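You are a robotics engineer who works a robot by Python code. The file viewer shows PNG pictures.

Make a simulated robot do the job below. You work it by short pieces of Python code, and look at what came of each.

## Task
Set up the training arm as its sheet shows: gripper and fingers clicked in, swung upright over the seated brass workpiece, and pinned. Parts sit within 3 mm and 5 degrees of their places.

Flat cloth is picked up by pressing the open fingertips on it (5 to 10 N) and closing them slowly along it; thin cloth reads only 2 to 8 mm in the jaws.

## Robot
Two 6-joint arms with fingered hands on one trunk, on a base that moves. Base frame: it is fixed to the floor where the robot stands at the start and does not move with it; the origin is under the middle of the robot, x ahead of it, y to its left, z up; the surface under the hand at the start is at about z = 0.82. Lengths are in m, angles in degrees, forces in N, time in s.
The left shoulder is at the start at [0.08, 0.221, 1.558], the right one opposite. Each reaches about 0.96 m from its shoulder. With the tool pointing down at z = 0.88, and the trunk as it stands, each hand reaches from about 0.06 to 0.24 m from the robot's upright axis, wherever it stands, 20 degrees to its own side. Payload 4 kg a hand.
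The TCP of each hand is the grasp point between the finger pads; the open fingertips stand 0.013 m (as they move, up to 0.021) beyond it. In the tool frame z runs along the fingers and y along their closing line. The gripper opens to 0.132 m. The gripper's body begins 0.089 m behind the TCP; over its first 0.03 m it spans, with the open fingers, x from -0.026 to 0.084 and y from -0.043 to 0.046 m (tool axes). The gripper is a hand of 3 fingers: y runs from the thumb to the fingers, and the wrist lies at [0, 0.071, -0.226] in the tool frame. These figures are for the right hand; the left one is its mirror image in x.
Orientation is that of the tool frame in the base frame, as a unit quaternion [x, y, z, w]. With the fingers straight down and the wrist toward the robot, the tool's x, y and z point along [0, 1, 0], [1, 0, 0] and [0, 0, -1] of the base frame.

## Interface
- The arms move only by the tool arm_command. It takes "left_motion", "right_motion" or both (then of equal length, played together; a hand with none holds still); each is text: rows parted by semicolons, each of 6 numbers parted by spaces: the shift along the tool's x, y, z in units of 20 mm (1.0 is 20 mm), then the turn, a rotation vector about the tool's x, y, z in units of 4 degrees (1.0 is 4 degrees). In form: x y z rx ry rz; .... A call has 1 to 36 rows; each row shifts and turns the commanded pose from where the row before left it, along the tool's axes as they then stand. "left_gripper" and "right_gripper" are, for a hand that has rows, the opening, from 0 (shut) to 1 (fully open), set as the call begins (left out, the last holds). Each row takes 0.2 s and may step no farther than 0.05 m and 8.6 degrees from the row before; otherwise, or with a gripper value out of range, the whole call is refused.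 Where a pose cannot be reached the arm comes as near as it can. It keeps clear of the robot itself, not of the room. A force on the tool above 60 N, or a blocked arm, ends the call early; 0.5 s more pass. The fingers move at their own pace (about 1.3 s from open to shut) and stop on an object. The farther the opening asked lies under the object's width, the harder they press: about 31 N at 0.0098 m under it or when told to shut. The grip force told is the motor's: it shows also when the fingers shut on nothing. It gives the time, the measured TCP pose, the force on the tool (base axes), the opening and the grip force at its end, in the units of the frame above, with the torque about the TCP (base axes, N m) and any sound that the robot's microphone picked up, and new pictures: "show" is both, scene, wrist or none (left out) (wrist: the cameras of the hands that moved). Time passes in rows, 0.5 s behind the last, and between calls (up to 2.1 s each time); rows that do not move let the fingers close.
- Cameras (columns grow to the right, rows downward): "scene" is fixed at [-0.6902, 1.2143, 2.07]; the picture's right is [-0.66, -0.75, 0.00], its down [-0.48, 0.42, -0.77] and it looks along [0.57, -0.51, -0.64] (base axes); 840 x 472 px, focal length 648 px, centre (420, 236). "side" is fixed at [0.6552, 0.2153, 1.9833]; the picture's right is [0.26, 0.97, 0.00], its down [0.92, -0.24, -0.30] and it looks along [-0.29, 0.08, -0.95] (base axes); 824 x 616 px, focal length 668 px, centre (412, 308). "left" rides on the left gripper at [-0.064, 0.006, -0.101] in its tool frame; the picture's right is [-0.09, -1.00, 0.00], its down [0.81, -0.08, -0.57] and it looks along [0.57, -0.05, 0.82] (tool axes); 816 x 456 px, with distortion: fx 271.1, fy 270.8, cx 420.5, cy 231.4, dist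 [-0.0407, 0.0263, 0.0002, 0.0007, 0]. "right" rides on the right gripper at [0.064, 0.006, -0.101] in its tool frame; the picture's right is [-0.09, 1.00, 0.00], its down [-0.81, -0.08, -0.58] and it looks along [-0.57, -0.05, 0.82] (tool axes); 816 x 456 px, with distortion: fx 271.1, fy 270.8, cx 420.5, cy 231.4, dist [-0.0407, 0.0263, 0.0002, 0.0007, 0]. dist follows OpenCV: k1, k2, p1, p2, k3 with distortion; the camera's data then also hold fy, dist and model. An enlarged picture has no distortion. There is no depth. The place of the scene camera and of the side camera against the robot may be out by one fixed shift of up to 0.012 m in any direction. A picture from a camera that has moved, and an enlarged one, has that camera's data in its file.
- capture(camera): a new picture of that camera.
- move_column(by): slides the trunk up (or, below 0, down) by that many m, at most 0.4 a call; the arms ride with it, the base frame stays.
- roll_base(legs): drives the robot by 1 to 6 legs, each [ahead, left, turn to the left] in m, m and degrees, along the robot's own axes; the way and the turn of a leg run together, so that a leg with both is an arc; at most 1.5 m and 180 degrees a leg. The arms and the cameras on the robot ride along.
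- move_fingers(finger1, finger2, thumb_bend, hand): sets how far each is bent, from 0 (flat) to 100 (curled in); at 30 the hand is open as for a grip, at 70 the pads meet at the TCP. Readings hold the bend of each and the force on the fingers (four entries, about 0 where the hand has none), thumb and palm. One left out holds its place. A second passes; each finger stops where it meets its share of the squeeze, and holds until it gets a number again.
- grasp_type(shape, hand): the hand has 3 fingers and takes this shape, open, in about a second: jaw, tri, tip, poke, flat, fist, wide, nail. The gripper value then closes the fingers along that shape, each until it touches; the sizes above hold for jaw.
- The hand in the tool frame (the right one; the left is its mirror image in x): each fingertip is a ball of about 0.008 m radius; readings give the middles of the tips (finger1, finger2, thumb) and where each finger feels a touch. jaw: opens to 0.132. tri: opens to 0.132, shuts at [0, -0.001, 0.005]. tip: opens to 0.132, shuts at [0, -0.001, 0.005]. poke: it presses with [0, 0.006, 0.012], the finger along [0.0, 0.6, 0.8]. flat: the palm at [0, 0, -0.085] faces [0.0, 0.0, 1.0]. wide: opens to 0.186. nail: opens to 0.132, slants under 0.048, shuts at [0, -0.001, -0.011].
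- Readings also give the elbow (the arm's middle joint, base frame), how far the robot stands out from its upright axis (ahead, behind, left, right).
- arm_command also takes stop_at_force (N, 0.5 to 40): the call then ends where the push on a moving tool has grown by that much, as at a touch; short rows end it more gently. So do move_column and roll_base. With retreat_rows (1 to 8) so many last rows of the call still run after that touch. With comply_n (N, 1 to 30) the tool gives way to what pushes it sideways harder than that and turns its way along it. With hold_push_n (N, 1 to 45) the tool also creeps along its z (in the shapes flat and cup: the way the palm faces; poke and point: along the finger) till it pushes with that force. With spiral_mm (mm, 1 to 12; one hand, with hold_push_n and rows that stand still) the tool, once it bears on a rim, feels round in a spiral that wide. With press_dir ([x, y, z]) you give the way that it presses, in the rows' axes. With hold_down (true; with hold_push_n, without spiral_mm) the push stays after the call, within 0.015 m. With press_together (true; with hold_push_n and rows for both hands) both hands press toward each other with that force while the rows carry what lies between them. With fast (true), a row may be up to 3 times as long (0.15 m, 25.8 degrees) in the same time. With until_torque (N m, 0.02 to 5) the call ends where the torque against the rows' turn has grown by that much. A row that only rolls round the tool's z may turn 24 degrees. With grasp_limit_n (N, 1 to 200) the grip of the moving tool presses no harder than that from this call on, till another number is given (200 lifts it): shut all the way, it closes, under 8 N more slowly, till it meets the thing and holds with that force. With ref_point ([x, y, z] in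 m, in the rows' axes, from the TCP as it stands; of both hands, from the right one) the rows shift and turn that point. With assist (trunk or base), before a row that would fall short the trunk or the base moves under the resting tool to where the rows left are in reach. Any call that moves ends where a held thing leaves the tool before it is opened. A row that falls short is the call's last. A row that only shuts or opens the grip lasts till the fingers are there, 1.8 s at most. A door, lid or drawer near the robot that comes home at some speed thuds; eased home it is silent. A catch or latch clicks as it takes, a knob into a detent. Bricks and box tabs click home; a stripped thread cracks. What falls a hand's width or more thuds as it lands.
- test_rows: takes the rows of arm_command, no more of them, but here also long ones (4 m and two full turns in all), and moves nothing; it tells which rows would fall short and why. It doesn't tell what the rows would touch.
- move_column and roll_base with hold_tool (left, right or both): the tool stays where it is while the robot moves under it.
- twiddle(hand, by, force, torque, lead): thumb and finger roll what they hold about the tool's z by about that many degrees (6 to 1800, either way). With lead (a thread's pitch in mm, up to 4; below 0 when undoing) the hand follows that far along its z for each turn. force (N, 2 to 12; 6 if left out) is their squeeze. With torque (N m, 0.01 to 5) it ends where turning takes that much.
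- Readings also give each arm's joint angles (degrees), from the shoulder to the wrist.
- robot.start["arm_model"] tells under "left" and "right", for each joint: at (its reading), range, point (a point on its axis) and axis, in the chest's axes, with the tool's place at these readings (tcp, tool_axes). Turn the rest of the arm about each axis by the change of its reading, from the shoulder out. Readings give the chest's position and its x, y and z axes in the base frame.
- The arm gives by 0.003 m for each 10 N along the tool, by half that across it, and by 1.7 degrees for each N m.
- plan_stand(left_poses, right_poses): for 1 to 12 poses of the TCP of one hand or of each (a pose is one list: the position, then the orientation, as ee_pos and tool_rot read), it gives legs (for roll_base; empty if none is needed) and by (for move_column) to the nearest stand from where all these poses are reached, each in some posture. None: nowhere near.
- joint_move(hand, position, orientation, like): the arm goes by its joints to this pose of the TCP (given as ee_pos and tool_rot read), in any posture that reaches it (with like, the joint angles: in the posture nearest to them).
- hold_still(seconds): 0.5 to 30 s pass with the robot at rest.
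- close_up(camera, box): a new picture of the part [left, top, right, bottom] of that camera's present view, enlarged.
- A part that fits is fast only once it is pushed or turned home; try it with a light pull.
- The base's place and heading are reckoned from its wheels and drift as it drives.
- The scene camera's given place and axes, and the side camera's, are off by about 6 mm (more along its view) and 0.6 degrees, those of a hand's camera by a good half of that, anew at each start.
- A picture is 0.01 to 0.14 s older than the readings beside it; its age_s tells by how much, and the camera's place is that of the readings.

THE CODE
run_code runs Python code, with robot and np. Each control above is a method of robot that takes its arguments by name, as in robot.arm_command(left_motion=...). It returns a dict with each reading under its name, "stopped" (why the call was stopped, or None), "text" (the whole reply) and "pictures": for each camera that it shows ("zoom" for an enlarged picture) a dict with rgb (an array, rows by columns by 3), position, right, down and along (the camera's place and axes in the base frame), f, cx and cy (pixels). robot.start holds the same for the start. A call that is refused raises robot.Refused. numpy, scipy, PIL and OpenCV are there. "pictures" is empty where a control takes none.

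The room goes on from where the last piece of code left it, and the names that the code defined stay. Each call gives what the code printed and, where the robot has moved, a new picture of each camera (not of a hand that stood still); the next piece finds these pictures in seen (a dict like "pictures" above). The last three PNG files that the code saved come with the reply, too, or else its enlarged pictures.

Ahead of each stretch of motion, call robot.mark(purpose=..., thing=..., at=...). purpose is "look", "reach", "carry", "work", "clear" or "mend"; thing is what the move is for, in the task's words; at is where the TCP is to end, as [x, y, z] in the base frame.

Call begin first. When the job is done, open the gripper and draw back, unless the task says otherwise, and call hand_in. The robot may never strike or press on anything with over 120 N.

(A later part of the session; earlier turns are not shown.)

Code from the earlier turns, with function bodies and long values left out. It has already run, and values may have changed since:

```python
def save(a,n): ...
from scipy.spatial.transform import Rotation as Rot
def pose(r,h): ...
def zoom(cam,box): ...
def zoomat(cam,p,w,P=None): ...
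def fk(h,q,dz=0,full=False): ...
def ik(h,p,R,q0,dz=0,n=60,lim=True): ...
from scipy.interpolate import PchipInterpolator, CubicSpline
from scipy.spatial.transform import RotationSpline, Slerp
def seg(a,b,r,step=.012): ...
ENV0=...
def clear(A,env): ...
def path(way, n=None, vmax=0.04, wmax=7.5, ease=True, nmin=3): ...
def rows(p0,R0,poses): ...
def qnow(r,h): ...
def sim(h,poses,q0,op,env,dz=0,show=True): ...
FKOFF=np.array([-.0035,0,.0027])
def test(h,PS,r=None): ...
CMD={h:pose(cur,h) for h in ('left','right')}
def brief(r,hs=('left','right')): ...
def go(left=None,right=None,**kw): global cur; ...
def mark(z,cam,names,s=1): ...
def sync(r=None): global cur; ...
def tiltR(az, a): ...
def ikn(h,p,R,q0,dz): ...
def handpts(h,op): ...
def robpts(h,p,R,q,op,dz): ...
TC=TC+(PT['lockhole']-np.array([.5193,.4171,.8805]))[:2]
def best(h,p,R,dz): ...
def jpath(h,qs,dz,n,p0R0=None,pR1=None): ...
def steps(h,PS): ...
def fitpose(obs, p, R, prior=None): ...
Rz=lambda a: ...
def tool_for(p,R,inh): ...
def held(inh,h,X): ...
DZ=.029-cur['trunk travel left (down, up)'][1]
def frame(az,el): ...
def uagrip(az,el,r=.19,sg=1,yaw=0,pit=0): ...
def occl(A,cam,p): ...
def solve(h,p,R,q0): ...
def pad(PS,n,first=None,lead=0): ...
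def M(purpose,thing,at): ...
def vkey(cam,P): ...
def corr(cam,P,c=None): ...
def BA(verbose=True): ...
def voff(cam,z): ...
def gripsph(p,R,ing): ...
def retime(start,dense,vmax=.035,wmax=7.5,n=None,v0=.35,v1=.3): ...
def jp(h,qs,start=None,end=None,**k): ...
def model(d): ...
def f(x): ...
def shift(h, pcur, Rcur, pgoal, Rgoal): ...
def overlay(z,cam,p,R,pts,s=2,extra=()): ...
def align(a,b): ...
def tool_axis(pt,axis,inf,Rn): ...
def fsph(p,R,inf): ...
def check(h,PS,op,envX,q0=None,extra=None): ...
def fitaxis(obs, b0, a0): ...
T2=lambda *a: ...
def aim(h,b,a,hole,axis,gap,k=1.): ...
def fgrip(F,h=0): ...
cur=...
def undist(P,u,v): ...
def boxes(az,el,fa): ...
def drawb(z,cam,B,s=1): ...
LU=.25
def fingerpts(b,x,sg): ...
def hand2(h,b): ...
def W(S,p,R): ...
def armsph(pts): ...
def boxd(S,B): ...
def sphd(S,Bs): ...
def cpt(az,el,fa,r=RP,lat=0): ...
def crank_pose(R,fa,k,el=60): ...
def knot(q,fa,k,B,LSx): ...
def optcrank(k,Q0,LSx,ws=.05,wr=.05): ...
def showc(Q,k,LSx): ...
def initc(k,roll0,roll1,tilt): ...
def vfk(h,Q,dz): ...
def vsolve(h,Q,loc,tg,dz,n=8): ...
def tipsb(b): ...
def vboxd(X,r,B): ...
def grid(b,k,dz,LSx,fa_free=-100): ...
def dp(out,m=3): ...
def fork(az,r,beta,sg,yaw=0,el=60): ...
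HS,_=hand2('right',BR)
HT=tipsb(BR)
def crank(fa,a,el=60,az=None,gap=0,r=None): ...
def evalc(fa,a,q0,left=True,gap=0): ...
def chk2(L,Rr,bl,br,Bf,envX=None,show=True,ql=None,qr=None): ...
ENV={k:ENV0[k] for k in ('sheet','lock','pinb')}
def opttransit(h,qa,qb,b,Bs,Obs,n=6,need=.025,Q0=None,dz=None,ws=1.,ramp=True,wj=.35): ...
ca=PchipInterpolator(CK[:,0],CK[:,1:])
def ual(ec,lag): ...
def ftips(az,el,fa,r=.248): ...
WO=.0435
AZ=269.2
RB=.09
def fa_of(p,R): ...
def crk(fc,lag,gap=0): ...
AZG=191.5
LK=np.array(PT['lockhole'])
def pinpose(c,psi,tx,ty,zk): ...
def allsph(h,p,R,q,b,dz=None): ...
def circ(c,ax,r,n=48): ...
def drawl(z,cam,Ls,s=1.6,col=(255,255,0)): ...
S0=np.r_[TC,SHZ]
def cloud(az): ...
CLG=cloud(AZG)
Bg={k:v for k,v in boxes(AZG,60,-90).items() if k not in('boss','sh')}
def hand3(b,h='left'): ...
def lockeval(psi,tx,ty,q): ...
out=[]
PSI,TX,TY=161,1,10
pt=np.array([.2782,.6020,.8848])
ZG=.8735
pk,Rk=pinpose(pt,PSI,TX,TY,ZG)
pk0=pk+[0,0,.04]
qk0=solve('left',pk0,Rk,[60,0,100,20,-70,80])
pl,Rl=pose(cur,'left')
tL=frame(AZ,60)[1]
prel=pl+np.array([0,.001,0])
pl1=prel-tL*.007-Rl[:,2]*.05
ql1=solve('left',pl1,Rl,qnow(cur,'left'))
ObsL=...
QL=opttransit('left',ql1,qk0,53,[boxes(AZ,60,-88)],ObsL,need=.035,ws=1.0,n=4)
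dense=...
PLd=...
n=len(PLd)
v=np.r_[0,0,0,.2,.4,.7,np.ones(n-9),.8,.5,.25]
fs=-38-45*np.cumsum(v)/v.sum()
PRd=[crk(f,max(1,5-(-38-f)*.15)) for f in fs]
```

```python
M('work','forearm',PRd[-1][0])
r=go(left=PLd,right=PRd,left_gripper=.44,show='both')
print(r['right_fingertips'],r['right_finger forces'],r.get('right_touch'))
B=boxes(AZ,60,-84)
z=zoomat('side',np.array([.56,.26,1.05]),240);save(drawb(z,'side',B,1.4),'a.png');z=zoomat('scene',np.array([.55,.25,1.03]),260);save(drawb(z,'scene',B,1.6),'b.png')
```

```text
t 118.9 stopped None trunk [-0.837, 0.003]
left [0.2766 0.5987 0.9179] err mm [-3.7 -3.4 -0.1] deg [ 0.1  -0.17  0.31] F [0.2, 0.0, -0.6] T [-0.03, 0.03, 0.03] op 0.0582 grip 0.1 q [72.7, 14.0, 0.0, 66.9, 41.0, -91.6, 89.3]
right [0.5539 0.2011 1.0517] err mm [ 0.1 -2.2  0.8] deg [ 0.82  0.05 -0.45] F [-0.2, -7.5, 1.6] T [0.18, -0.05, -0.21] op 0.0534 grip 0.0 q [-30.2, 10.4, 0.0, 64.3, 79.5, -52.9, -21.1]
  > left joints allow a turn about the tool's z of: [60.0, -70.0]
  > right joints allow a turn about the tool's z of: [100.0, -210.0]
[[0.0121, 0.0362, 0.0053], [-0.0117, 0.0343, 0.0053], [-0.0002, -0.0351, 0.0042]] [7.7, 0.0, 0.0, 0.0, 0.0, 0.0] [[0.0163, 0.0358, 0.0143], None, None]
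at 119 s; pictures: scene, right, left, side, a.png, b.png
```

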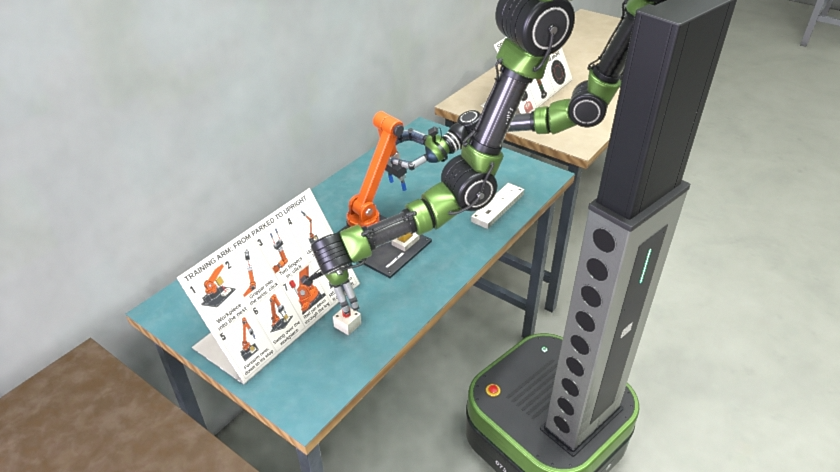

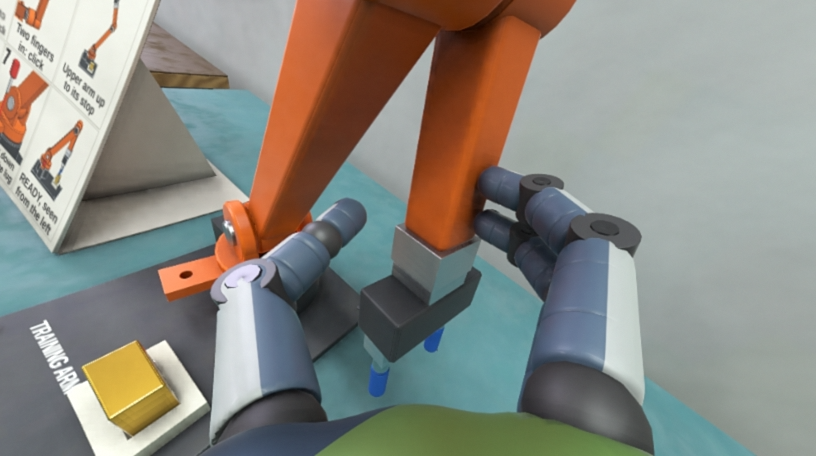

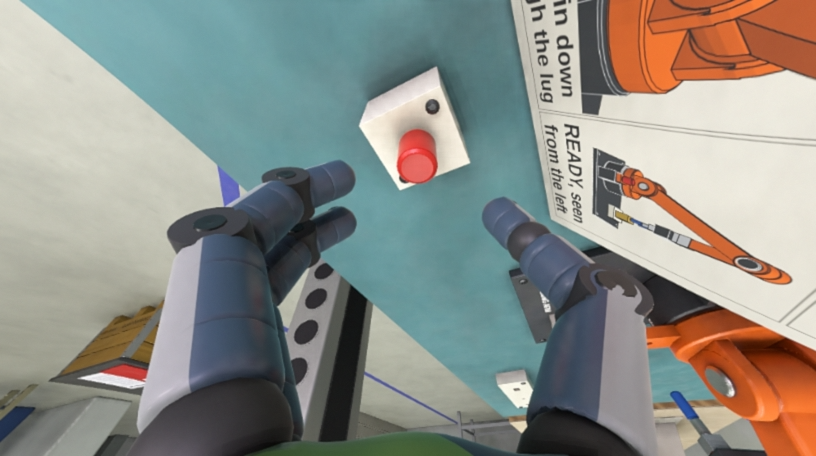

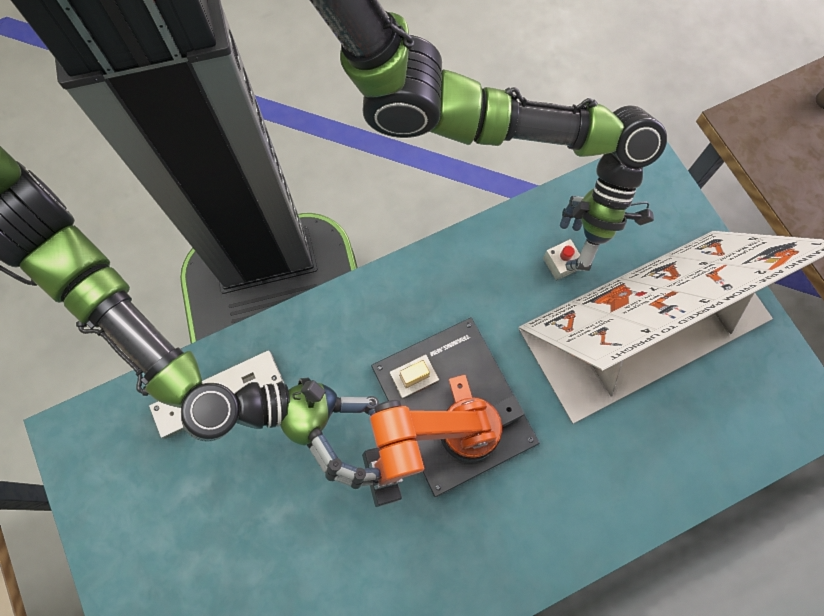

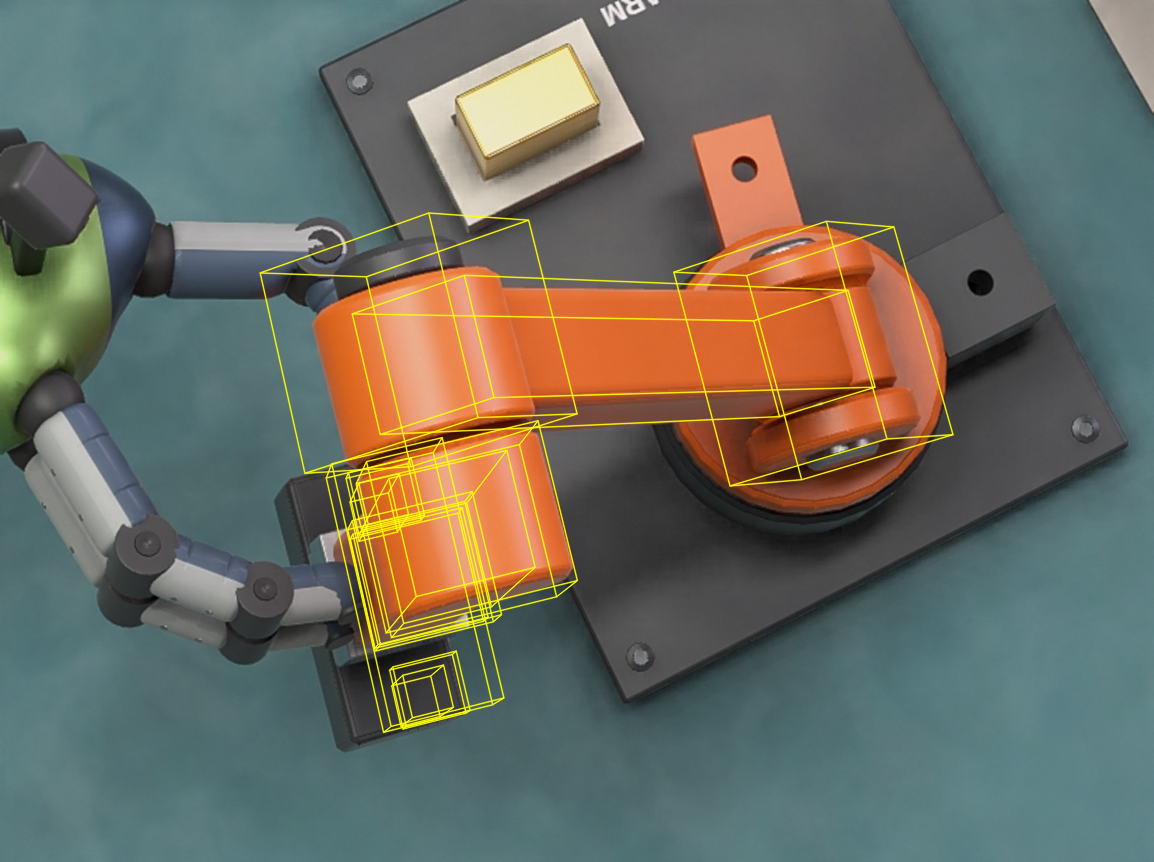

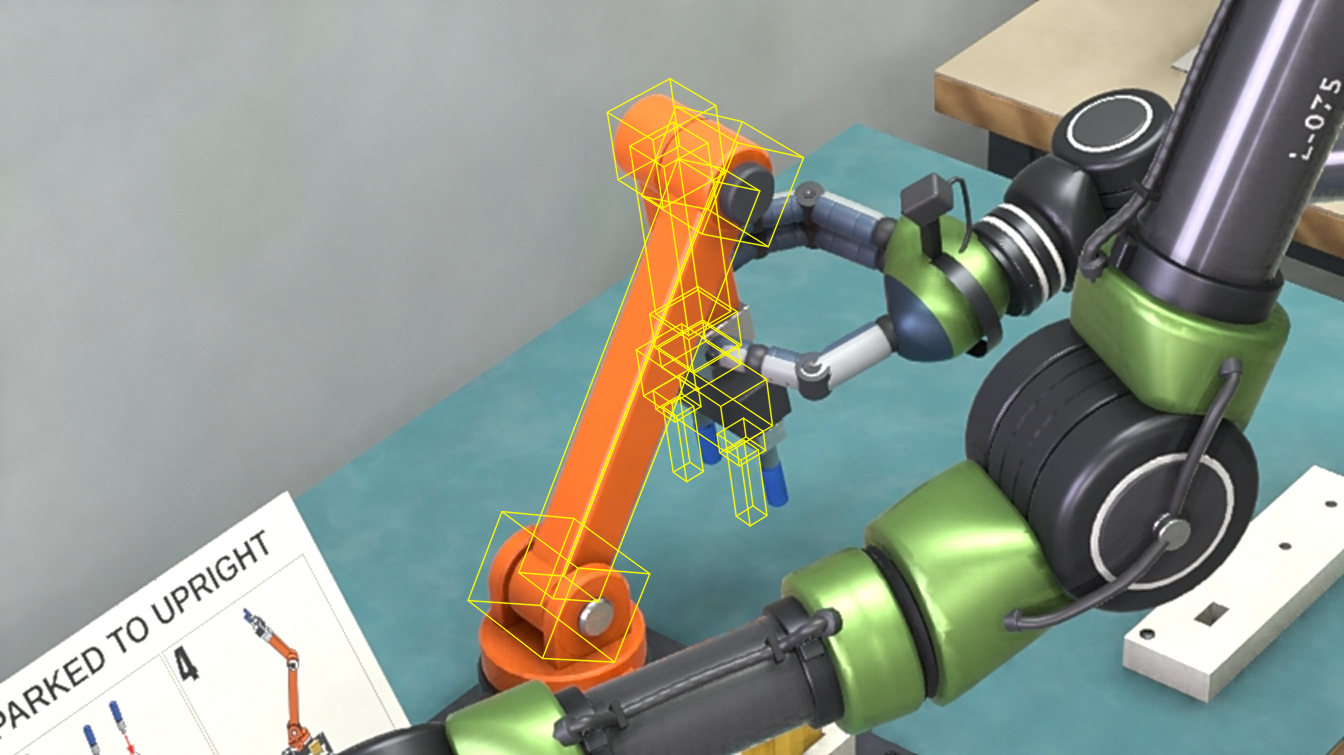

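```python
def crk2(fc):
    a=ca(-82)+np.array([0,.75,0])*(-83-fc)*.9+np.array([0,0,.5])*(-83-fc);fo=max(fc+1,-90);p,R=crank(fo,a,gap=-np.radians(fo-fc)*RB);return p+frame(AZ,0)[2]*.008*np.radians(a[1]-8),R
fs=np.r_[-84.5,-87,-89.5,-91.5,-93,-94.3,-95.5,-96.7,-98,-99.3,-100.6,-102]
PS=[crk2(f) for f in fs];print(steps('right',PS),(crk2(-83)[0]-CMD['right'][0]).round(4))
q=qnow(cur,'right');B=boxes(AZ,60,-90)
for f,x in zip(fs,PS):
    q=solve('right',*x,q);A=allsph('right',*x,q,54);d=boxd(A,{k:B[k] for k in('ua','body','wr','boss')}).min(1);print(f,q.round(),(d*1000).round(),W(HT,*x)[:,:3].round(4).tolist())
```

```text
(np.float64(0.003908429157820519), np.float64(3.797576702045187)) [0. 0. 0.]
-84.5 [-30.  11.  63.  81. -55. -22.] [24. 32. 17. 43.] [[0.5787, 0.192, 1.074], [0.5842, 0.1852, 1.0516], [0.531, 0.2299, 1.0379]]
-87.0 [-30.  13.  58.  86. -57. -27.] [20. 34. 13. 43.] [[0.5791, 0.1954, 1.0728], [0.5843, 0.19, 1.05], [0.5297, 0.2339, 1.0398]]
-89.5 [-29.  15.  53.  91. -60. -31.] [16. 36.  8. 43.] [[0.5796, 0.1987, 1.0717], [0.5845, 0.1948, 1.0486], [0.5284, 0.2375, 1.0418]]
-91.5 [-29.  17.  50.  93. -63. -33.] [13. 38.  6. 43.] [[0.5799, 0.2016, 1.0712], [0.5846, 0.1986, 1.0478], [0.5275, 0.2402, 1.0434]]
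-93.0 [-29.  18.  48.  94. -64. -33.] [11. 39.  5. 42.] [[0.5802, 0.2039, 1.0712], [0.5847, 0.2012, 1.0478], [0.5268, 0.2418, 1.0442]]
-94.3 [-29.  19.  47.  94. -65. -34.] [ 9. 40.  4. 42.] [[0.5804, 0.206, 1.0712], [0.5848, 0.2034, 1.0478], [0.5262, 0.2432, 1.045]]
-95.5 [-28.  19.  46.  94. -66. -34.] [ 8. 41.  4. 42.] [[0.5807, 0.2078, 1.0713], [0.5848, 0.2055, 1.0477], [0.5257, 0.2444, 1.0457]]
-96.7 [-28.  20.  44.  94. -67. -34.] [ 7. 41.  4. 42.] [[0.5809, 0.2097, 1.0713], [0.5849, 0.2075, 1.0477], [0.5252, 0.2456, 1.0464]]
-98.0 [-28.  21.  43.  94. -69. -34.] [ 5. 41.  4. 41.] [[0.5811, 0.2118, 1.0713], [0.5849, 0.2098, 1.0477], [0.5246, 0.2469, 1.0471]]
-99.3 [-28.  22.  41.  94. -70. -34.] [ 3. 41.  4. 41.] [[0.5814, 0.2138, 1.0713], [0.585, 0.212, 1.0477], [0.5241, 0.2482, 1.0479]]
-100.6 [-28.  23.  40.  94. -71. -34.] [ 2. 41.  4. 41.] [[0.5816, 0.2158, 1.0714], [0.585, 0.2142, 1.0477], [0.5236, 0.2495, 1.0487]]
-102.0 [-28.  24.  38.  94. -72. -35.] [ 0. 41.  4. 40.] [[0.5819, 0.218, 1.0714], [0.5851, 0.2166, 1.0476], [0.5231, 0.2508, 1.0495]]
at 119 s; pictures: none, as the robot has not moved
```

```python
def crk2(fc):
    a=ca(-82)+np.array([0,.95,.3])*(-83-fc);fo=max(fc+1,-90);p,R=crank(fo,a,gap=-np.radians(fo-fc)*RB);return p+frame(AZ,0)[2]*.008*np.radians(a[1]-8),R
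fs=np.r_[-84.5,-87,-89.5,-91.5,-93,-94.2,-95.4,-96.6,-97.8,-99,-100.2,-101.4]
PS=[crk2(f) for f in fs];q=qnow(cur,'right')
for f,x in list(zip(fs,PS))[3::2]:
    q=solve('right',*x,q);A=allsph('right',*x,q,54);print(f,q.round(),(boxd(A,{k:B[k] for k in('ua','body','wr')}).min(1)*1000).round())
t=robot.test_rows(right_motion=rows(*CMD['right'],PS))['text'];assert 'short' not in t,t
M('work','forearm',PS[5][0])
r=go(right=PS,stop_at_force=7,show='both')
print(r['right_fingertips'],r['right_finger forces'],r.get('right_touch'))
z=zoomat('scene',np.array([.55,.25,1.03]),260);save(drawb(z,'scene',B,1.6),'b.png')
z=zoom('right',[200,130,640,376]);save(drawb(z,'right',{k:B[k] for k in('fa','wr','body','f1','f2')},1.5),'a.png')
```

```text
-91.5 [-28.  18.  48.  91. -65. -34.] [16. 36.  6.]
-94.2 [-27.  20.  45.  91. -68. -35.] [14. 37.  5.]
-96.6 [-27.  22.  42.  90. -71. -36.] [12. 38.  4.]
-99.0 [-26.  25.  38.  90. -74. -37.] [10. 39.  4.]
-101.4 [-26.  28.  33.  89. -76. -39.] [ 8. 41.  4.]
t 121.3 stopped stopped in row 9 (right hand): the force on the tool changed by as much as was asked; the commanded pose now lies on the row's line, as far along as the tool got trunk [-0.837, 0.003]
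right [0.5527 0.2126 1.05  ] err mm [  1.1 -13.3  -2.1] deg [ 0.61 -1.09 -6.93] F [2.1, -6.7, 1.4] T [0.16, 0.03, -0.22] op 0.052 grip 0.1 q [-26.4, 20.8, 0.0, 42.5, 92.5, -69.7, -37.2]
  > right joints allow a turn about the tool's z of: [20.0, -110.0]
  > stopped in row 9 (right hand): the force on the tool changed by as much as was asked; the commanded pose now lies on the row's line, as far along as the tool got
[[0.0121, 0.0337, 0.0051], [-0.0117, 0.0343, 0.0053], [-0.0002, -0.0351, 0.0042]] [6.7, 0.1, 0.0, 0.0, 0.0, 0.0] [[0.0159, 0.0338, 0.0153], None, None]
at 121 s; pictures: scene, right, side, b.png, a.png
```

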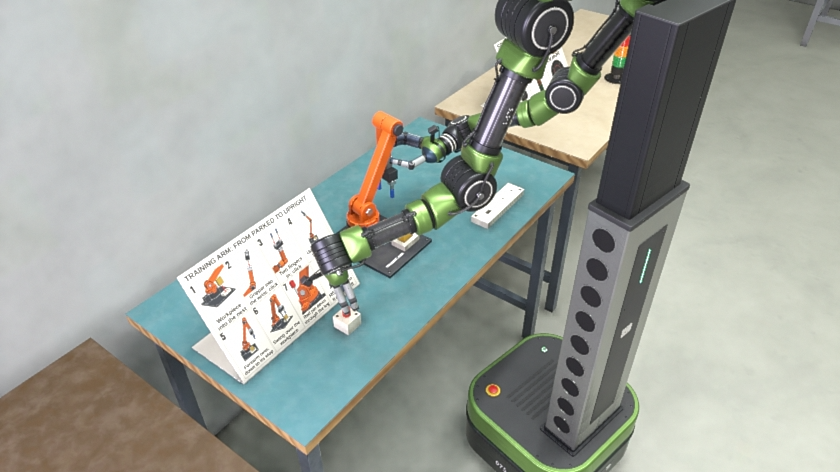

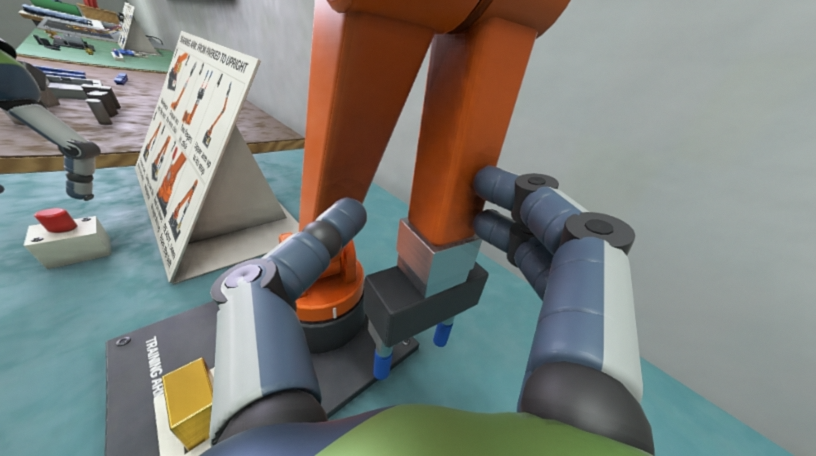

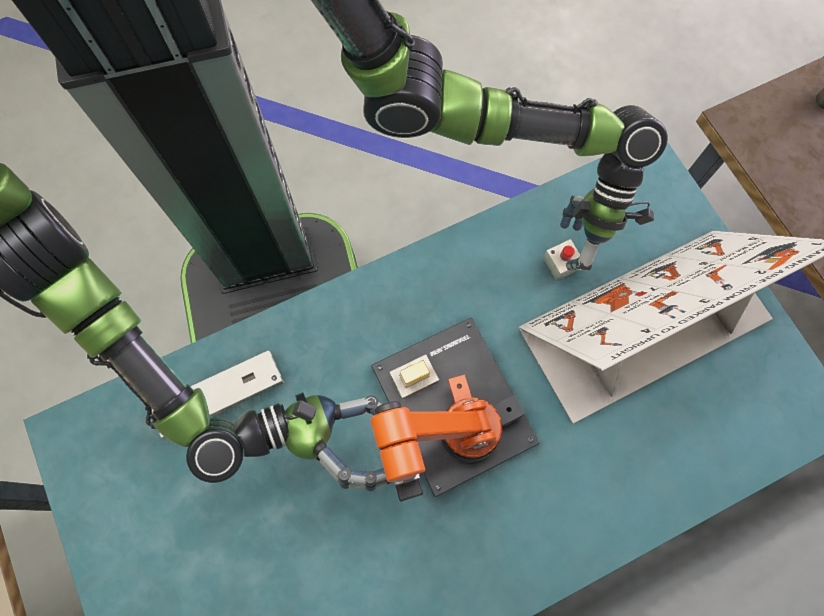

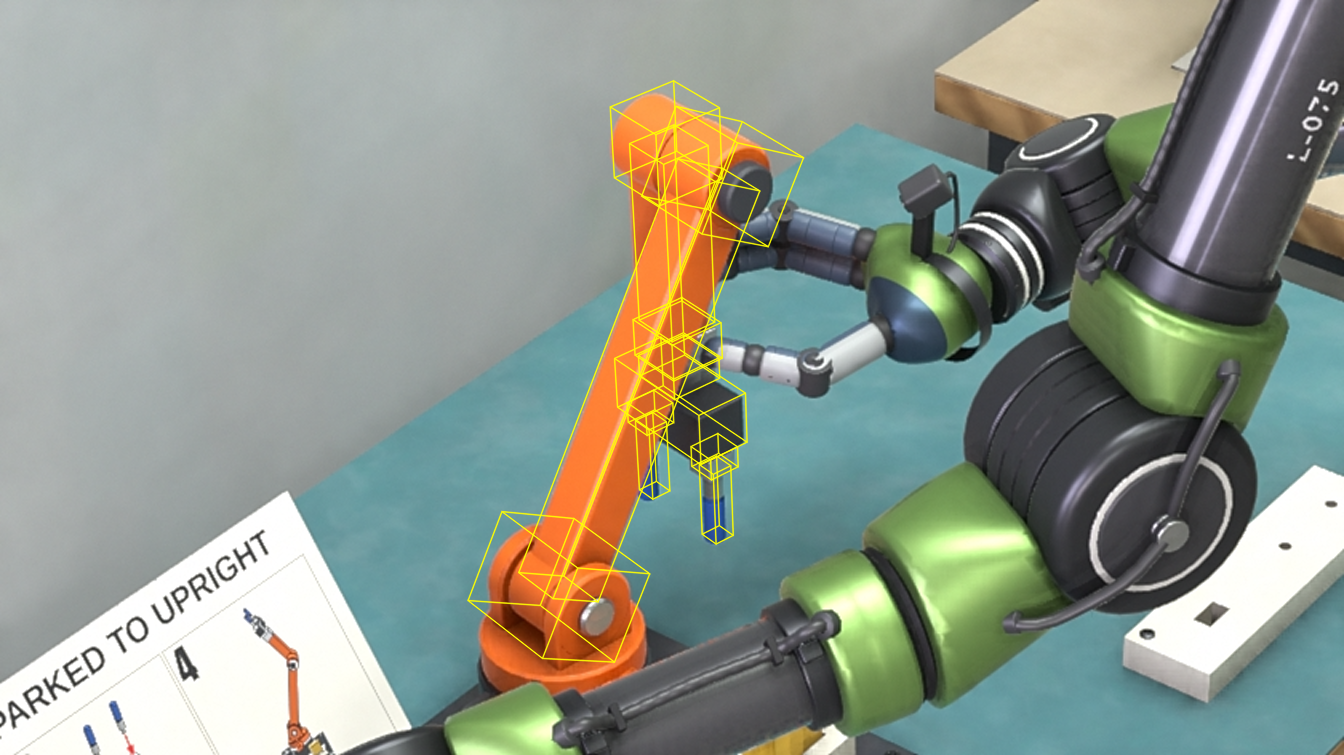

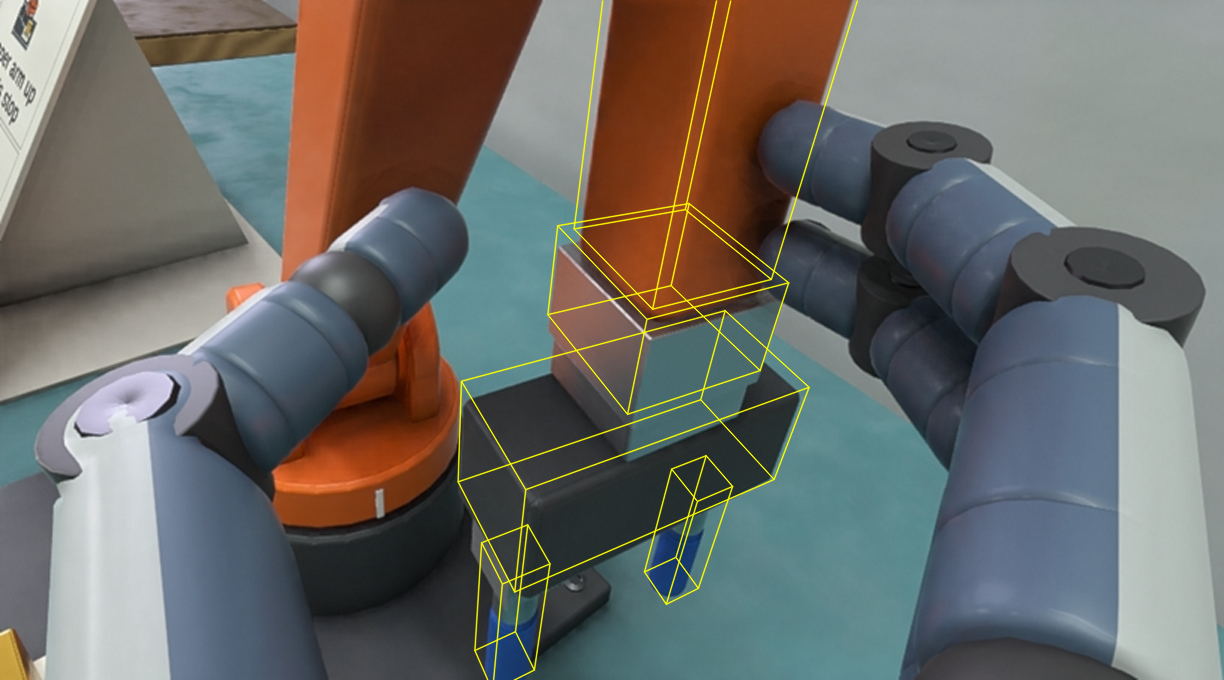

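```python
pr,Rr_=pose(cur,'right');CMD['right']=(pr+np.array([-.0003,.002,-.0004]),Rot.from_rotvec(np.radians([-.4,0,.4])).as_matrix()@Rr_)
z=zoomat('side',np.array([.47,.347,.8945]),90);Ls=[circ(np.r_[TC,.8945]-.0705*frame(a,0)[2],[0,0,1],.0043) for a in (269.2,)];save(drawl(z,'side',Ls,1.2),'a.png')
def hook(az,a,gap=0,r=.085,du=.006):
    e,t,w=frame(az,60);u,Z,_=frame(az,0);R=np.array([np.cross(w,-u),w,-u]).T
    be,yw,ro=a;R=Rz(yw)@Rot.from_rotvec(np.radians(-be)*w).as_matrix()@R@Rz(ro)
    T=HT[:2,:3]@R.T;c=T.mean(0);h=(T@w).min()-c@w
    return S0+LU*e+(WO+.015+.008+gap-h)*w-r*Z+du*u-c,R
p,R=hook(AZ,[25,-15,10]);print(p,R.round(2),'now',Rr_.round(2))
for az,q0 in ((AZ,[-25,30,40,75,-88,-10]),(245,[-35,10,80,65,-65,10]),(220,[-52,5,90,30,-35,60]),(191.5,[-65,10,80,-20,-30,120])):
    o=[];B=boxes(az,60,-90)
    for be in (10,20,30,40):
        for yw in (-24,-16,-8,0,10,20,30):
            for ro in (-12,0,12):
                p,R=hook(az,[be,yw,ro]);q,e=ik('right',p+FKOFF,R,q0,DZ,n=30)
                if e>1e-3 or q[4]>0: continue
                d=boxd(W(HS,p,R),B).min(0);d3=boxd(W(HT[2:],p,R),B).min()
                if d.min()>-.001 and d3>.007: o.append((max(0,abs(q[4])-85)+max(0,50-q[2])*.7+max(0,35-abs(q[4]))+abs(ro)*.2+max(0,.014-d3)*1000+abs(be-20)*.05+abs(yw)*.03,be,yw,ro,q.round().astype(int).tolist(),round(d.min()*1000),round(d3*1000)))
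    o.sort();print(az,len(o))
    for x in o[:7]: print('   ',round(x[0],1),x[1:])
```

```text
[0.5692 0.2237 1.072 ] [[ 0.28  0.93  0.25]
 [ 0.35 -0.34  0.87]
 [ 0.89 -0.16 -0.42]] now [[-0.21  0.82  0.53]
 [ 0.09 -0.52  0.85]
 [ 0.97  0.22  0.03]]
269.2 18
    6.6 (20, -16, -12, [-24, 29, 46, 67, -86, -10], 1, 17)
    7.0 (30, -24, -12, [-28, 24, 60, 60, -82, 10], -1, 11)
    7.5 (30, -16, -12, [-26, 29, 52, 60, -89, 3], 1, 19)
    7.7 (20, -24, -12, [-26, 24, 55, 69, -78, -3], -1, 9)
    12.0 (40, -16, -12, [-28, 31, 54, 53, -93, 14], 1, 20)
    12.4 (10, -24, -12, [-25, 25, 46, 78, -76, -19], -1, 8)
    15.2 (10, -16, -12, [-23, 33, 33, 76, -84, -26], 1, 16)
245 60
    0.0 (20, 0, 0, [-28, 12, 71, 76, -77, 9], 4, 23)
    0.2 (20, -8, 0, [-31, 9, 75, 76, -67, 13], 4, 14)
    0.5 (10, 0, 0, [-27, 13, 63, 85, -77, -6], 4, 23)
    0.5 (30, 0, 0, [-29, 13, 75, 67, -80, 23], 4, 23)
    0.7 (10, -8, 0, [-30, 9, 68, 87, -66, -4], 3, 15)
    0.7 (30, -8, 0, [-32, 10, 79, 66, -71, 28], 4, 14)
    1.0 (40, 0, 0, [-31, 16, 77, 60, -84, 35], 4, 23)
220 63
    0.0 (20, 0, 0, [-47, -1, 87, 70, -36, 27], 4, 23)
    0.3 (20, 10, 0, [-41, 0, 86, 74, -51, 20], 6, 22)
    0.5 (30, 0, 0, [-46, 0, 91, 54, -44, 49], 4, 23)
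    0.6 (20, 20, 0, [-35, 2, 83, 75, -66, 15], 7, 22)
    0.8 (10, 10, 0, [-41, 0, 79, 89, -49, -2], 6, 22)
    0.8 (30, 10, 0, [-41, 1, 90, 62, -57, 38], 6, 22)
    0.9 (20, 30, 0, [-31, 6, 78, 76, -79, 10], 9, 25)
191.5 50
    1.0 (40, 0, 0, [-67, 9, 86, -12, -36, 132], 4, 23)
    1.2 (40, -8, 0, [-69, 12, 83, -26, -38, 148], 5, 14)
    1.3 (40, 10, 0, [-64, 6, 90, 8, -36, 109], 5, 21)
    1.4 (30, 30, 0, [-56, 0, 92, 48, -38, 57], 8, 24)
    1.6 (40, 20, 0, [-60, 4, 93, 26, -41, 88], 7, 21)
    1.9 (40, 30, 0, [-55, 3, 94, 40, -49, 71], 8, 24)
    2.9 (20, -16, -12, [-75, 16, 67, -62, -39, 167], 1, 17)
at 121 s; pictures: a.png
```

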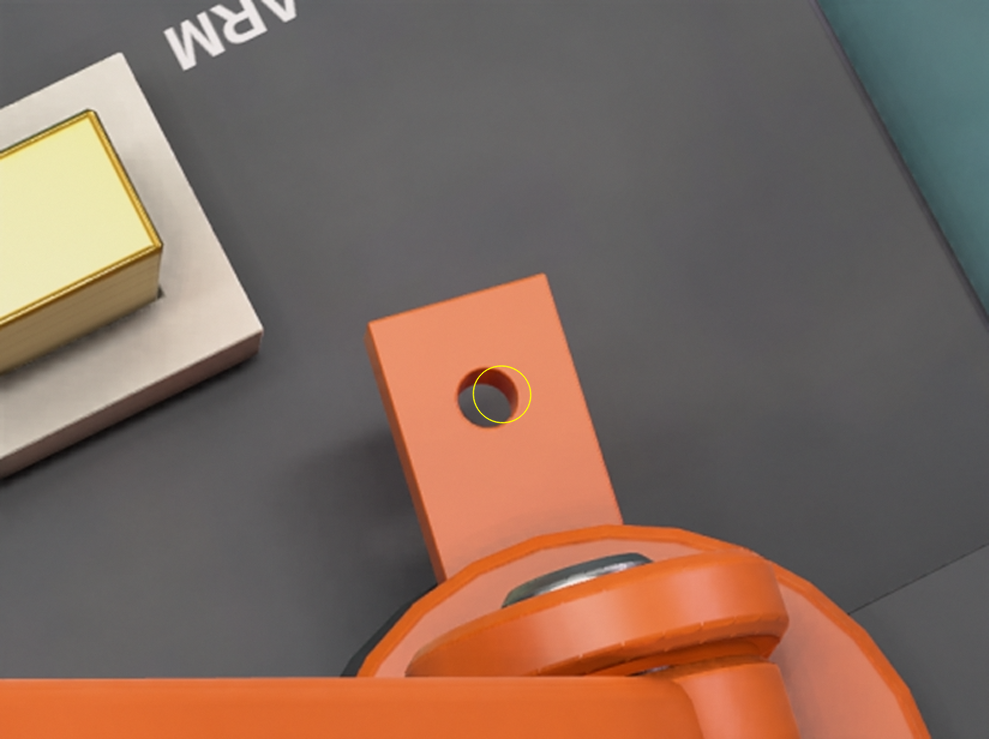

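```python
brief(cur,['left']);print(cur['left_fingertips'])
Lp=[circ(pt-[0,0,.0015],[0,0,1],.0108),circ(pt,[0,0,1],.009),circ(np.r_[pt[:2],.8595],[0,0,1],.0108)]
zl=zoomat('left',pt,170);a=drawl(zl,'left',Lp,1.5);save(a,'a.png')
pl,Rl=pose(cur,'left');tp=[pl+Rl@np.array(t) for t in cur['left_fingertips']]
zs=zoomat('side',pt+[0,0,.02],110);b=drawl(zs,'side',Lp+[circ(t,corr('side',zs)['along'],.008) for t in tp],1.4);save(b,'b.png')
zc=zoomat('scene',pt+[0,0,.01],100);b=drawl(zc,'scene',Lp+[circ(t,corr('scene',zc)['along'],.008) for t in tp],1.4);save(b,'c.png')
```

```text
t 121.3 stopped stopped in row 9 (right hand): the force on the tool changed by as much as was asked; the commanded pose now lies on the row's line, as far along as the tool got trunk [-0.837, 0.003]
left [0.2767 0.5992 0.9169] err mm [-3.6 -2.9 -1.1] deg [ 0.1  -0.17  0.31] F [0.2, 0.0, 0.3] T [-0.02, -0.06, -0.02] op 0.0582 grip 0.1 q [72.7, 14.0, 0.0, 67.0, 41.0, -91.7, 89.2]
  > right joints allow a turn about the tool's z of: [20.0, -110.0]
  > stopped in row 9 (right hand): the force on the tool changed by as much as was asked; the commanded pose now lies on the row's line, as far along as the tool got
[[-0.0122, 0.036, 0.0052], [0.012, 0.0368, 0.0041], [0.0, -0.0388, 0.0044]]
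at 121 s; pictures: a.png, b.png, c.png
```

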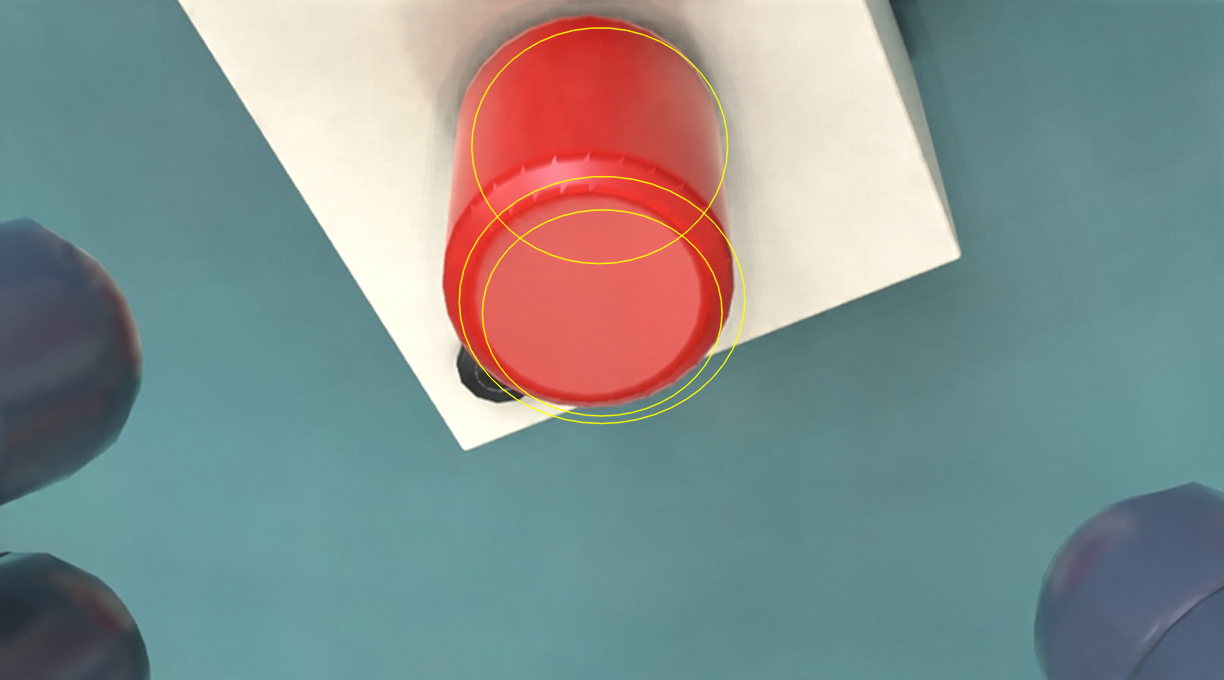

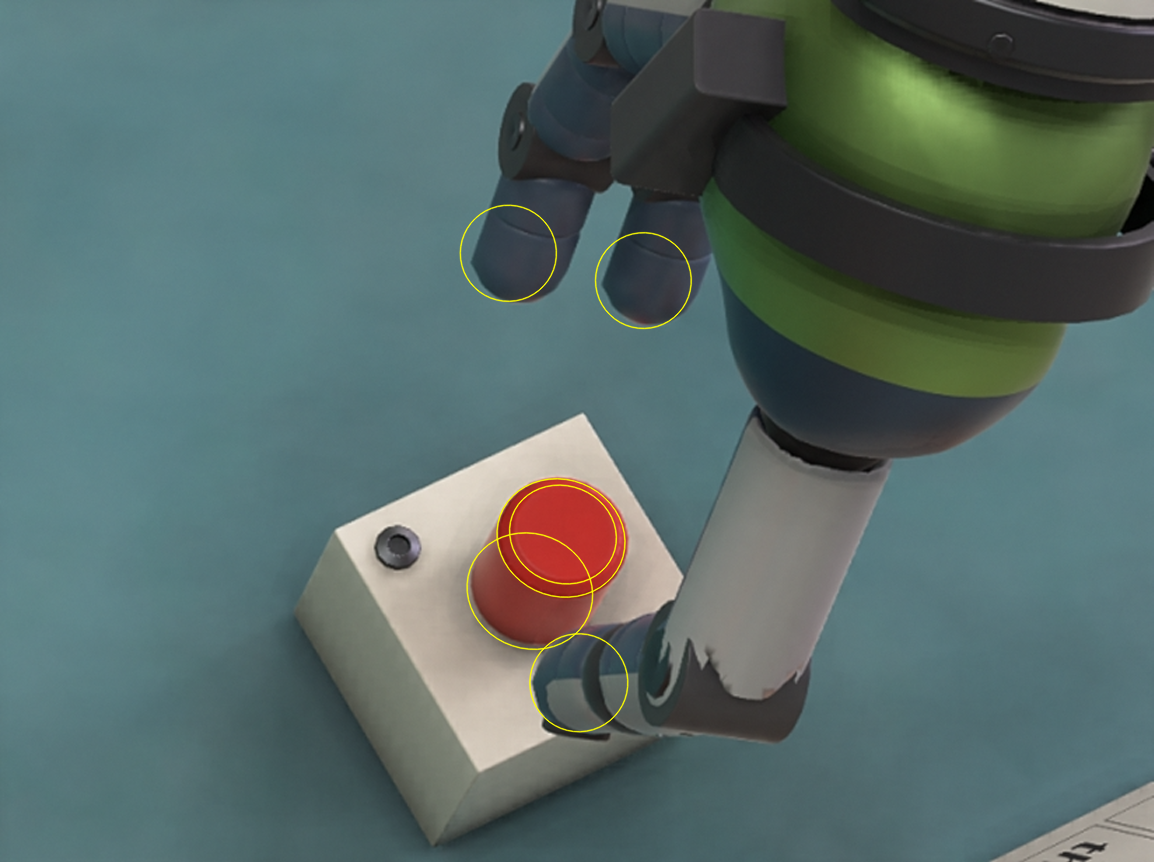

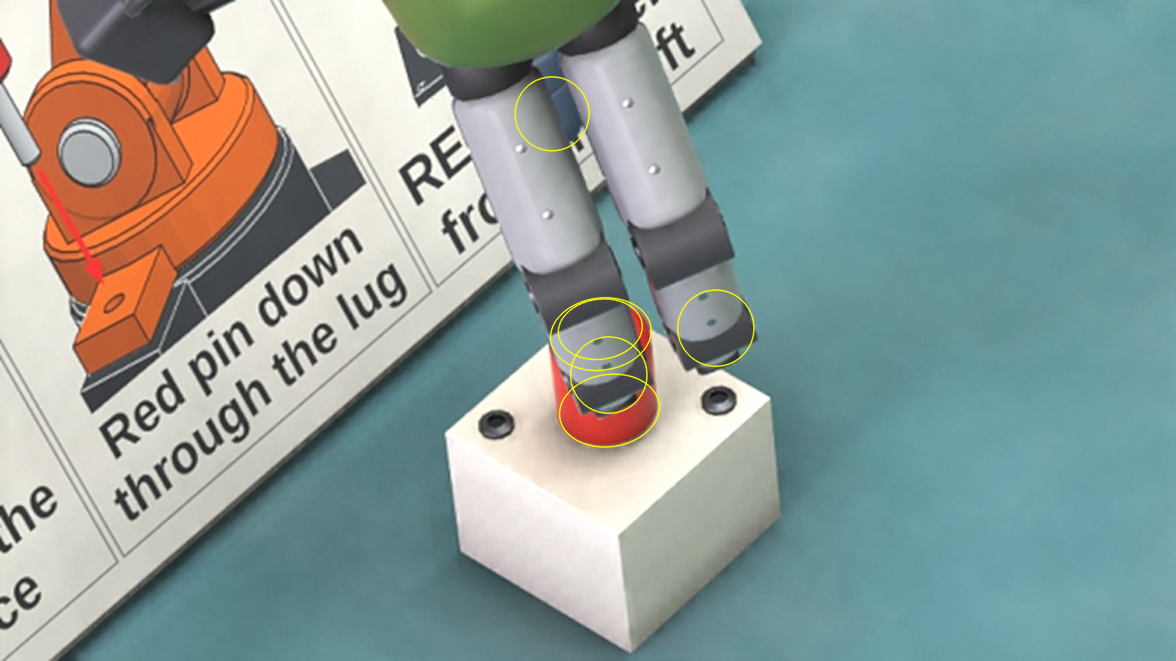

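```python
AZ=269.8;AZG=190.6
HK=np.array([[275,23,-18,-12,.007],[269.8,24,-17,-12,.007],[245,26,-6,-6,.005],[220,32,3,-1,.003],[190.6,38,8,0,.0015],[180,39,9,0,.001]])[::-1];hk=PchipInterpolator(HK[:,0],HK[:,1:])
def hookp(az,gap=0,ddu=0):
    a=hk(az);return hook(az,a[:3],gap,du=a[3]+ddu)
p0,R0=CMD['right'];ph,Rh=hookp(AZ,.004);u0,_,w0=frame(AZ,0)
def slp(Ra,Rb,s): return Slerp([0,1],Rot.from_matrix([Ra,Rb]))(s).as_matrix()
def tipto(c,R): return c-R@HT[:2,:3].mean(0),R
c0=p0+R0@HT[:2,:3].mean(0);ch=ph+Rh@HT[:2,:3].mean(0);print(c0,ch)
way=[(p0,R0),tipto(c0+u0*.009+w0*.003,slp(R0,Rh,.3)),tipto(ch+u0*.024+w0*.003,slp(R0,Rh,.75)),tipto(ch+u0*.008+w0*.003,Rh),(ph,Rh)]
PH=path(way,n=10);print(steps('right',PH))
pl,Rl=pose(cur,'left');CMD['left']=(CMD['left'][0]+.75*(np.array([.27665,.599,.9174])-CMD['left'][0]),CMD['left'][1])
ZG=.8732;pk,Rk=pinpose(pt,PSI,TX,TY,ZG);pk=pk+Rk@np.array([-.0004,.0005,0])
PK=pad(path([CMD['left'],(pk+[0,0,.02],Rk),(pk,Rk)],n=8),10)
o=chk2(PK,PH,57,54,boxes(AZ,60,-90),{'sheet':ENV['sheet']})
azs=np.linspace(AZ,AZG,14);PSW=[hookp(a) for a in azs]
chk2([(pk+[0,0,.05],Rk)]*14,PSW,64,54,lambda i:boxes(azs[i],60,-90),{'sheet':ENV['sheet'],'brass':ENV['brass']},ql=o[-1][0],qr=o[-1][1])
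print(robot.test_rows(right_motion=rows(*CMD['right'],PH+PSW))['text'])
```

```text
[0.5835 0.2011 1.0575] [0.6054 0.2161 1.0645]
(np.float64(0.010421831104822548), np.float64(3.764621736586921))
0 L [ 73  14  66  41 -92  89] R [-26  20  44  90 -70 -34] ik 0 L-arm 260 R-arm -1 L-R 314 env 70
1 L [ 73  15  65  41 -91  89] R [-25  20  47  86 -72 -30] ik 0 L-arm 260 R-arm 2 L-R 315 env 67
2 L [ 73  15  63  41 -90  88] R [-24  20  50  82 -74 -25] ik 0 L-arm 259 R-arm 5 L-R 315 env 63
3 L [ 73  16  61  41 -89  87] R [-24  21  51  78 -77 -20] ik 0 L-arm 259 R-arm 5 L-R 315 env 59
4 L [ 73  16  59  41 -88  86] R [-23  23  51  74 -80 -16] ik 0 L-arm 258 R-arm 7 L-R 315 env 56
5 L [ 73  17  57  41 -87  85] R [-22  25  51  71 -82 -13] ik 0 L-arm 258 R-arm 10 L-R 314 env 54
6 L [ 73  17  56  41 -86  84] R [-22  26  51  68 -85 -10] ik 0 L-arm 258 R-arm 10 L-R 313 env 51
7 L [ 73  17  55  41 -86  84] R [-23  28  50  66 -87  -7] ik 0 L-arm 258 R-arm 8 L-R 312 env 50
8 L [ 73  17  55  41 -86  84] R [-24  30  48  64 -87  -5] ik 0 L-arm 258 R-arm 7 L-R 309 env 50
9 L [ 73  17  55  41 -86  84] R [-25  30  48  64 -87  -5] ik 0 L-arm 258 R-arm 4 L-R 308 env 50
0 L [ 73  14  69  41 -93  91] R [-25  29  49  64 -87  -4] ik 0 L-arm 267 R-arm 0 L-R 309 env 80
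1 L [ 73  14  69  41 -93  91] R [-26  23  59  65 -84   2] ik 0 L-arm 267 R-arm 0 L-R 312 env 80
2 L [ 73  14  69  41 -93  91] R [-27  18  66  66 -81   8] ik 0 L-arm 268 R-arm 0 L-R 315 env 80
3 L [ 73  14  69  41 -93  91] R [-29  14  72  66 -78  13] ik 0 L-arm 269 R-arm 0 L-R 316 env 80
4 L [ 73  14  69  41 -93  91] R [-31  11  77  66 -73  18] ik 0 L-arm 272 R-arm 0 L-R 309 env 80
5 L [ 73  14  69  41 -93  91] R [-33   7  82  65 -68  24] ik 0 L-arm 274 R-arm 0 L-R 291 env 80
6 L [ 73  14  69  41 -93  91] R [-36   5  85  63 -63  30] ik 0 L-arm 260 R-arm 0 L-R 269 env 80
7 L [ 73  14  69  41 -93  91] R [-40   3  89  60 -57  38] ik 0 L-arm 246 R-arm 0 L-R 248 env 80
8 L [ 73  14  69  41 -93  91] R [-44   2  91  55 -51  46] ik 0 L-arm 233 R-arm 0 L-R 225 env 80
9 L [ 73  14  69  41 -93  91] R [-48   1  92  49 -45  56] ik 0 L-arm 221 R-arm 0 L-R 203 env 80
10 L [ 73  14  69  41 -93  91] R [-53   1  93  39 -40  69] ik 0 L-arm 212 R-arm 0 L-R 181 env 80
11 L [ 73  14  69  41 -93  91] R [-57   2  92  28 -36  83] ik 0 L-arm 205 R-arm 0 L-R 160 env 80
12 L [ 73  14  69  41 -93  91] R [-61   4  91  14 -34 100] ik 0 L-arm 201 R-arm 0 L-R 140 env 80
13 L [ 73  14  69  41 -93  91] R [-65   7  88   0 -33 116] ik 0 L-arm 197 R-arm 0 L-R 119 env 80
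every row is in reach
right fingertips at the last pose, as now bent (base frame): [[0.429, 0.26, 1.073], [0.415, 0.255, 1.054], [0.399, 0.322, 1.064]]
at 121 s; pictures: scene, side
```

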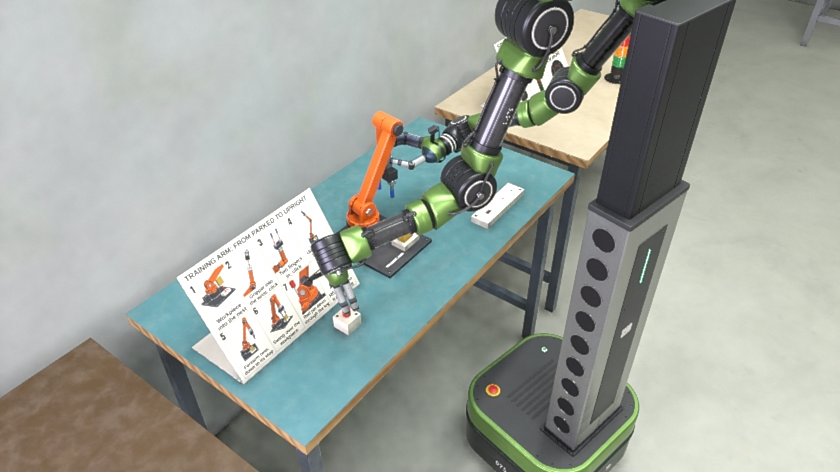

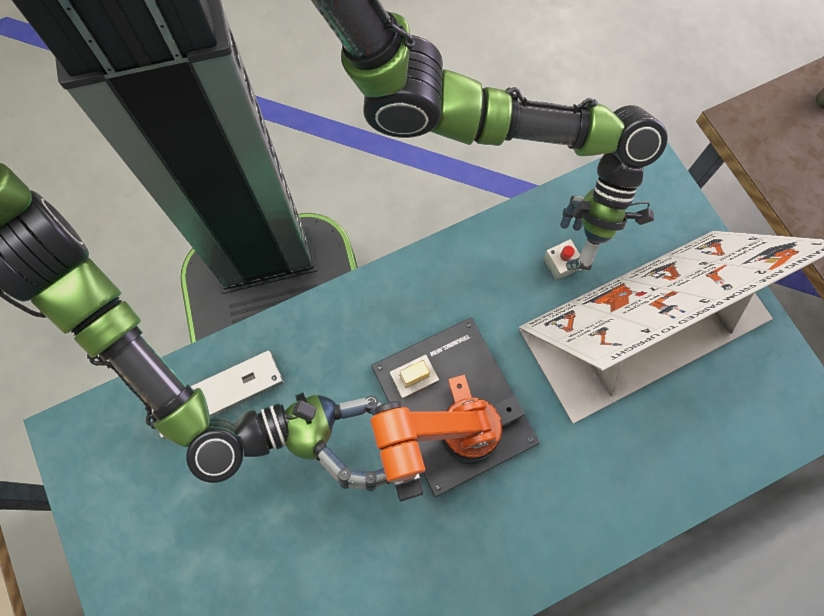

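```python
M('reach','forearm',ph)
r=go(left=PK,right=PH,left_gripper=.29,show='both')
print(r['left_fingertips'],r['left_finger forces'],r['right_finger forces'])
zl=zoomat('left',pt-[0,0,.01],260);a=drawl(zl,'left',Lp,1.5);save(a,'a.png')
pl,Rl=pose(cur,'left');tp=[pl+Rl@np.array(t) for t in cur['left_fingertips']]
zs=zoomat('side',pt,80);b=drawl(zs,'side',Lp+[circ(t,corr('side',zs)['along'],.008) for t in tp],1.2);save(b,'b.png')
B=boxes(AZ,60,-90);z=zoom('right',[200,100,640,346]);save(drawb(z,'right',{k:B[k] for k in('fa','wr','body','f1','f2')},1.3),'c.png')
```

```text
t 124.6 stopped None trunk [-0.837, 0.003]
left [0.2796 0.6022 0.8765] err mm [-0.3 -0.4 -1.1] deg [ 0.1  -0.17  0.31] F [-0.1, -0.3, -0.6] T [-0.01, 0.0, 0.0] op 0.039 grip 0.2 q [72.5, 16.8, 0.0, 55.9, 41.2, -85.3, 83.9]
right [0.5708 0.2164 1.0606] err mm [-0.3 -2.5  0.6] deg [-0.13 -0.43 -0.21] F [-0.4, -0.2, -0.8] T [0.0, 0.03, 0.02] op 0.0525 grip 0.2 q [-24.4, 29.4, 0.0, 48.3, 64.3, -86.7, -5.3]
  > left joints allow a turn about the tool's z of: [60.0, -70.0]
  > right joints allow a turn about the tool's z of: [170.0, -180.0]
[[-0.012, 0.0276, 0.0052], [0.0112, 0.0271, 0.0063], [-0.0006, -0.0283, 0.0039]] [0.1, 0.0, 0.0, 0.1, 0.0, 0.0] [0.0, 0.0, 0.1, 0.1, 0.0, 0.0]
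at 125 s; pictures: scene, right, left, side, a.png, b.png, c.png
```

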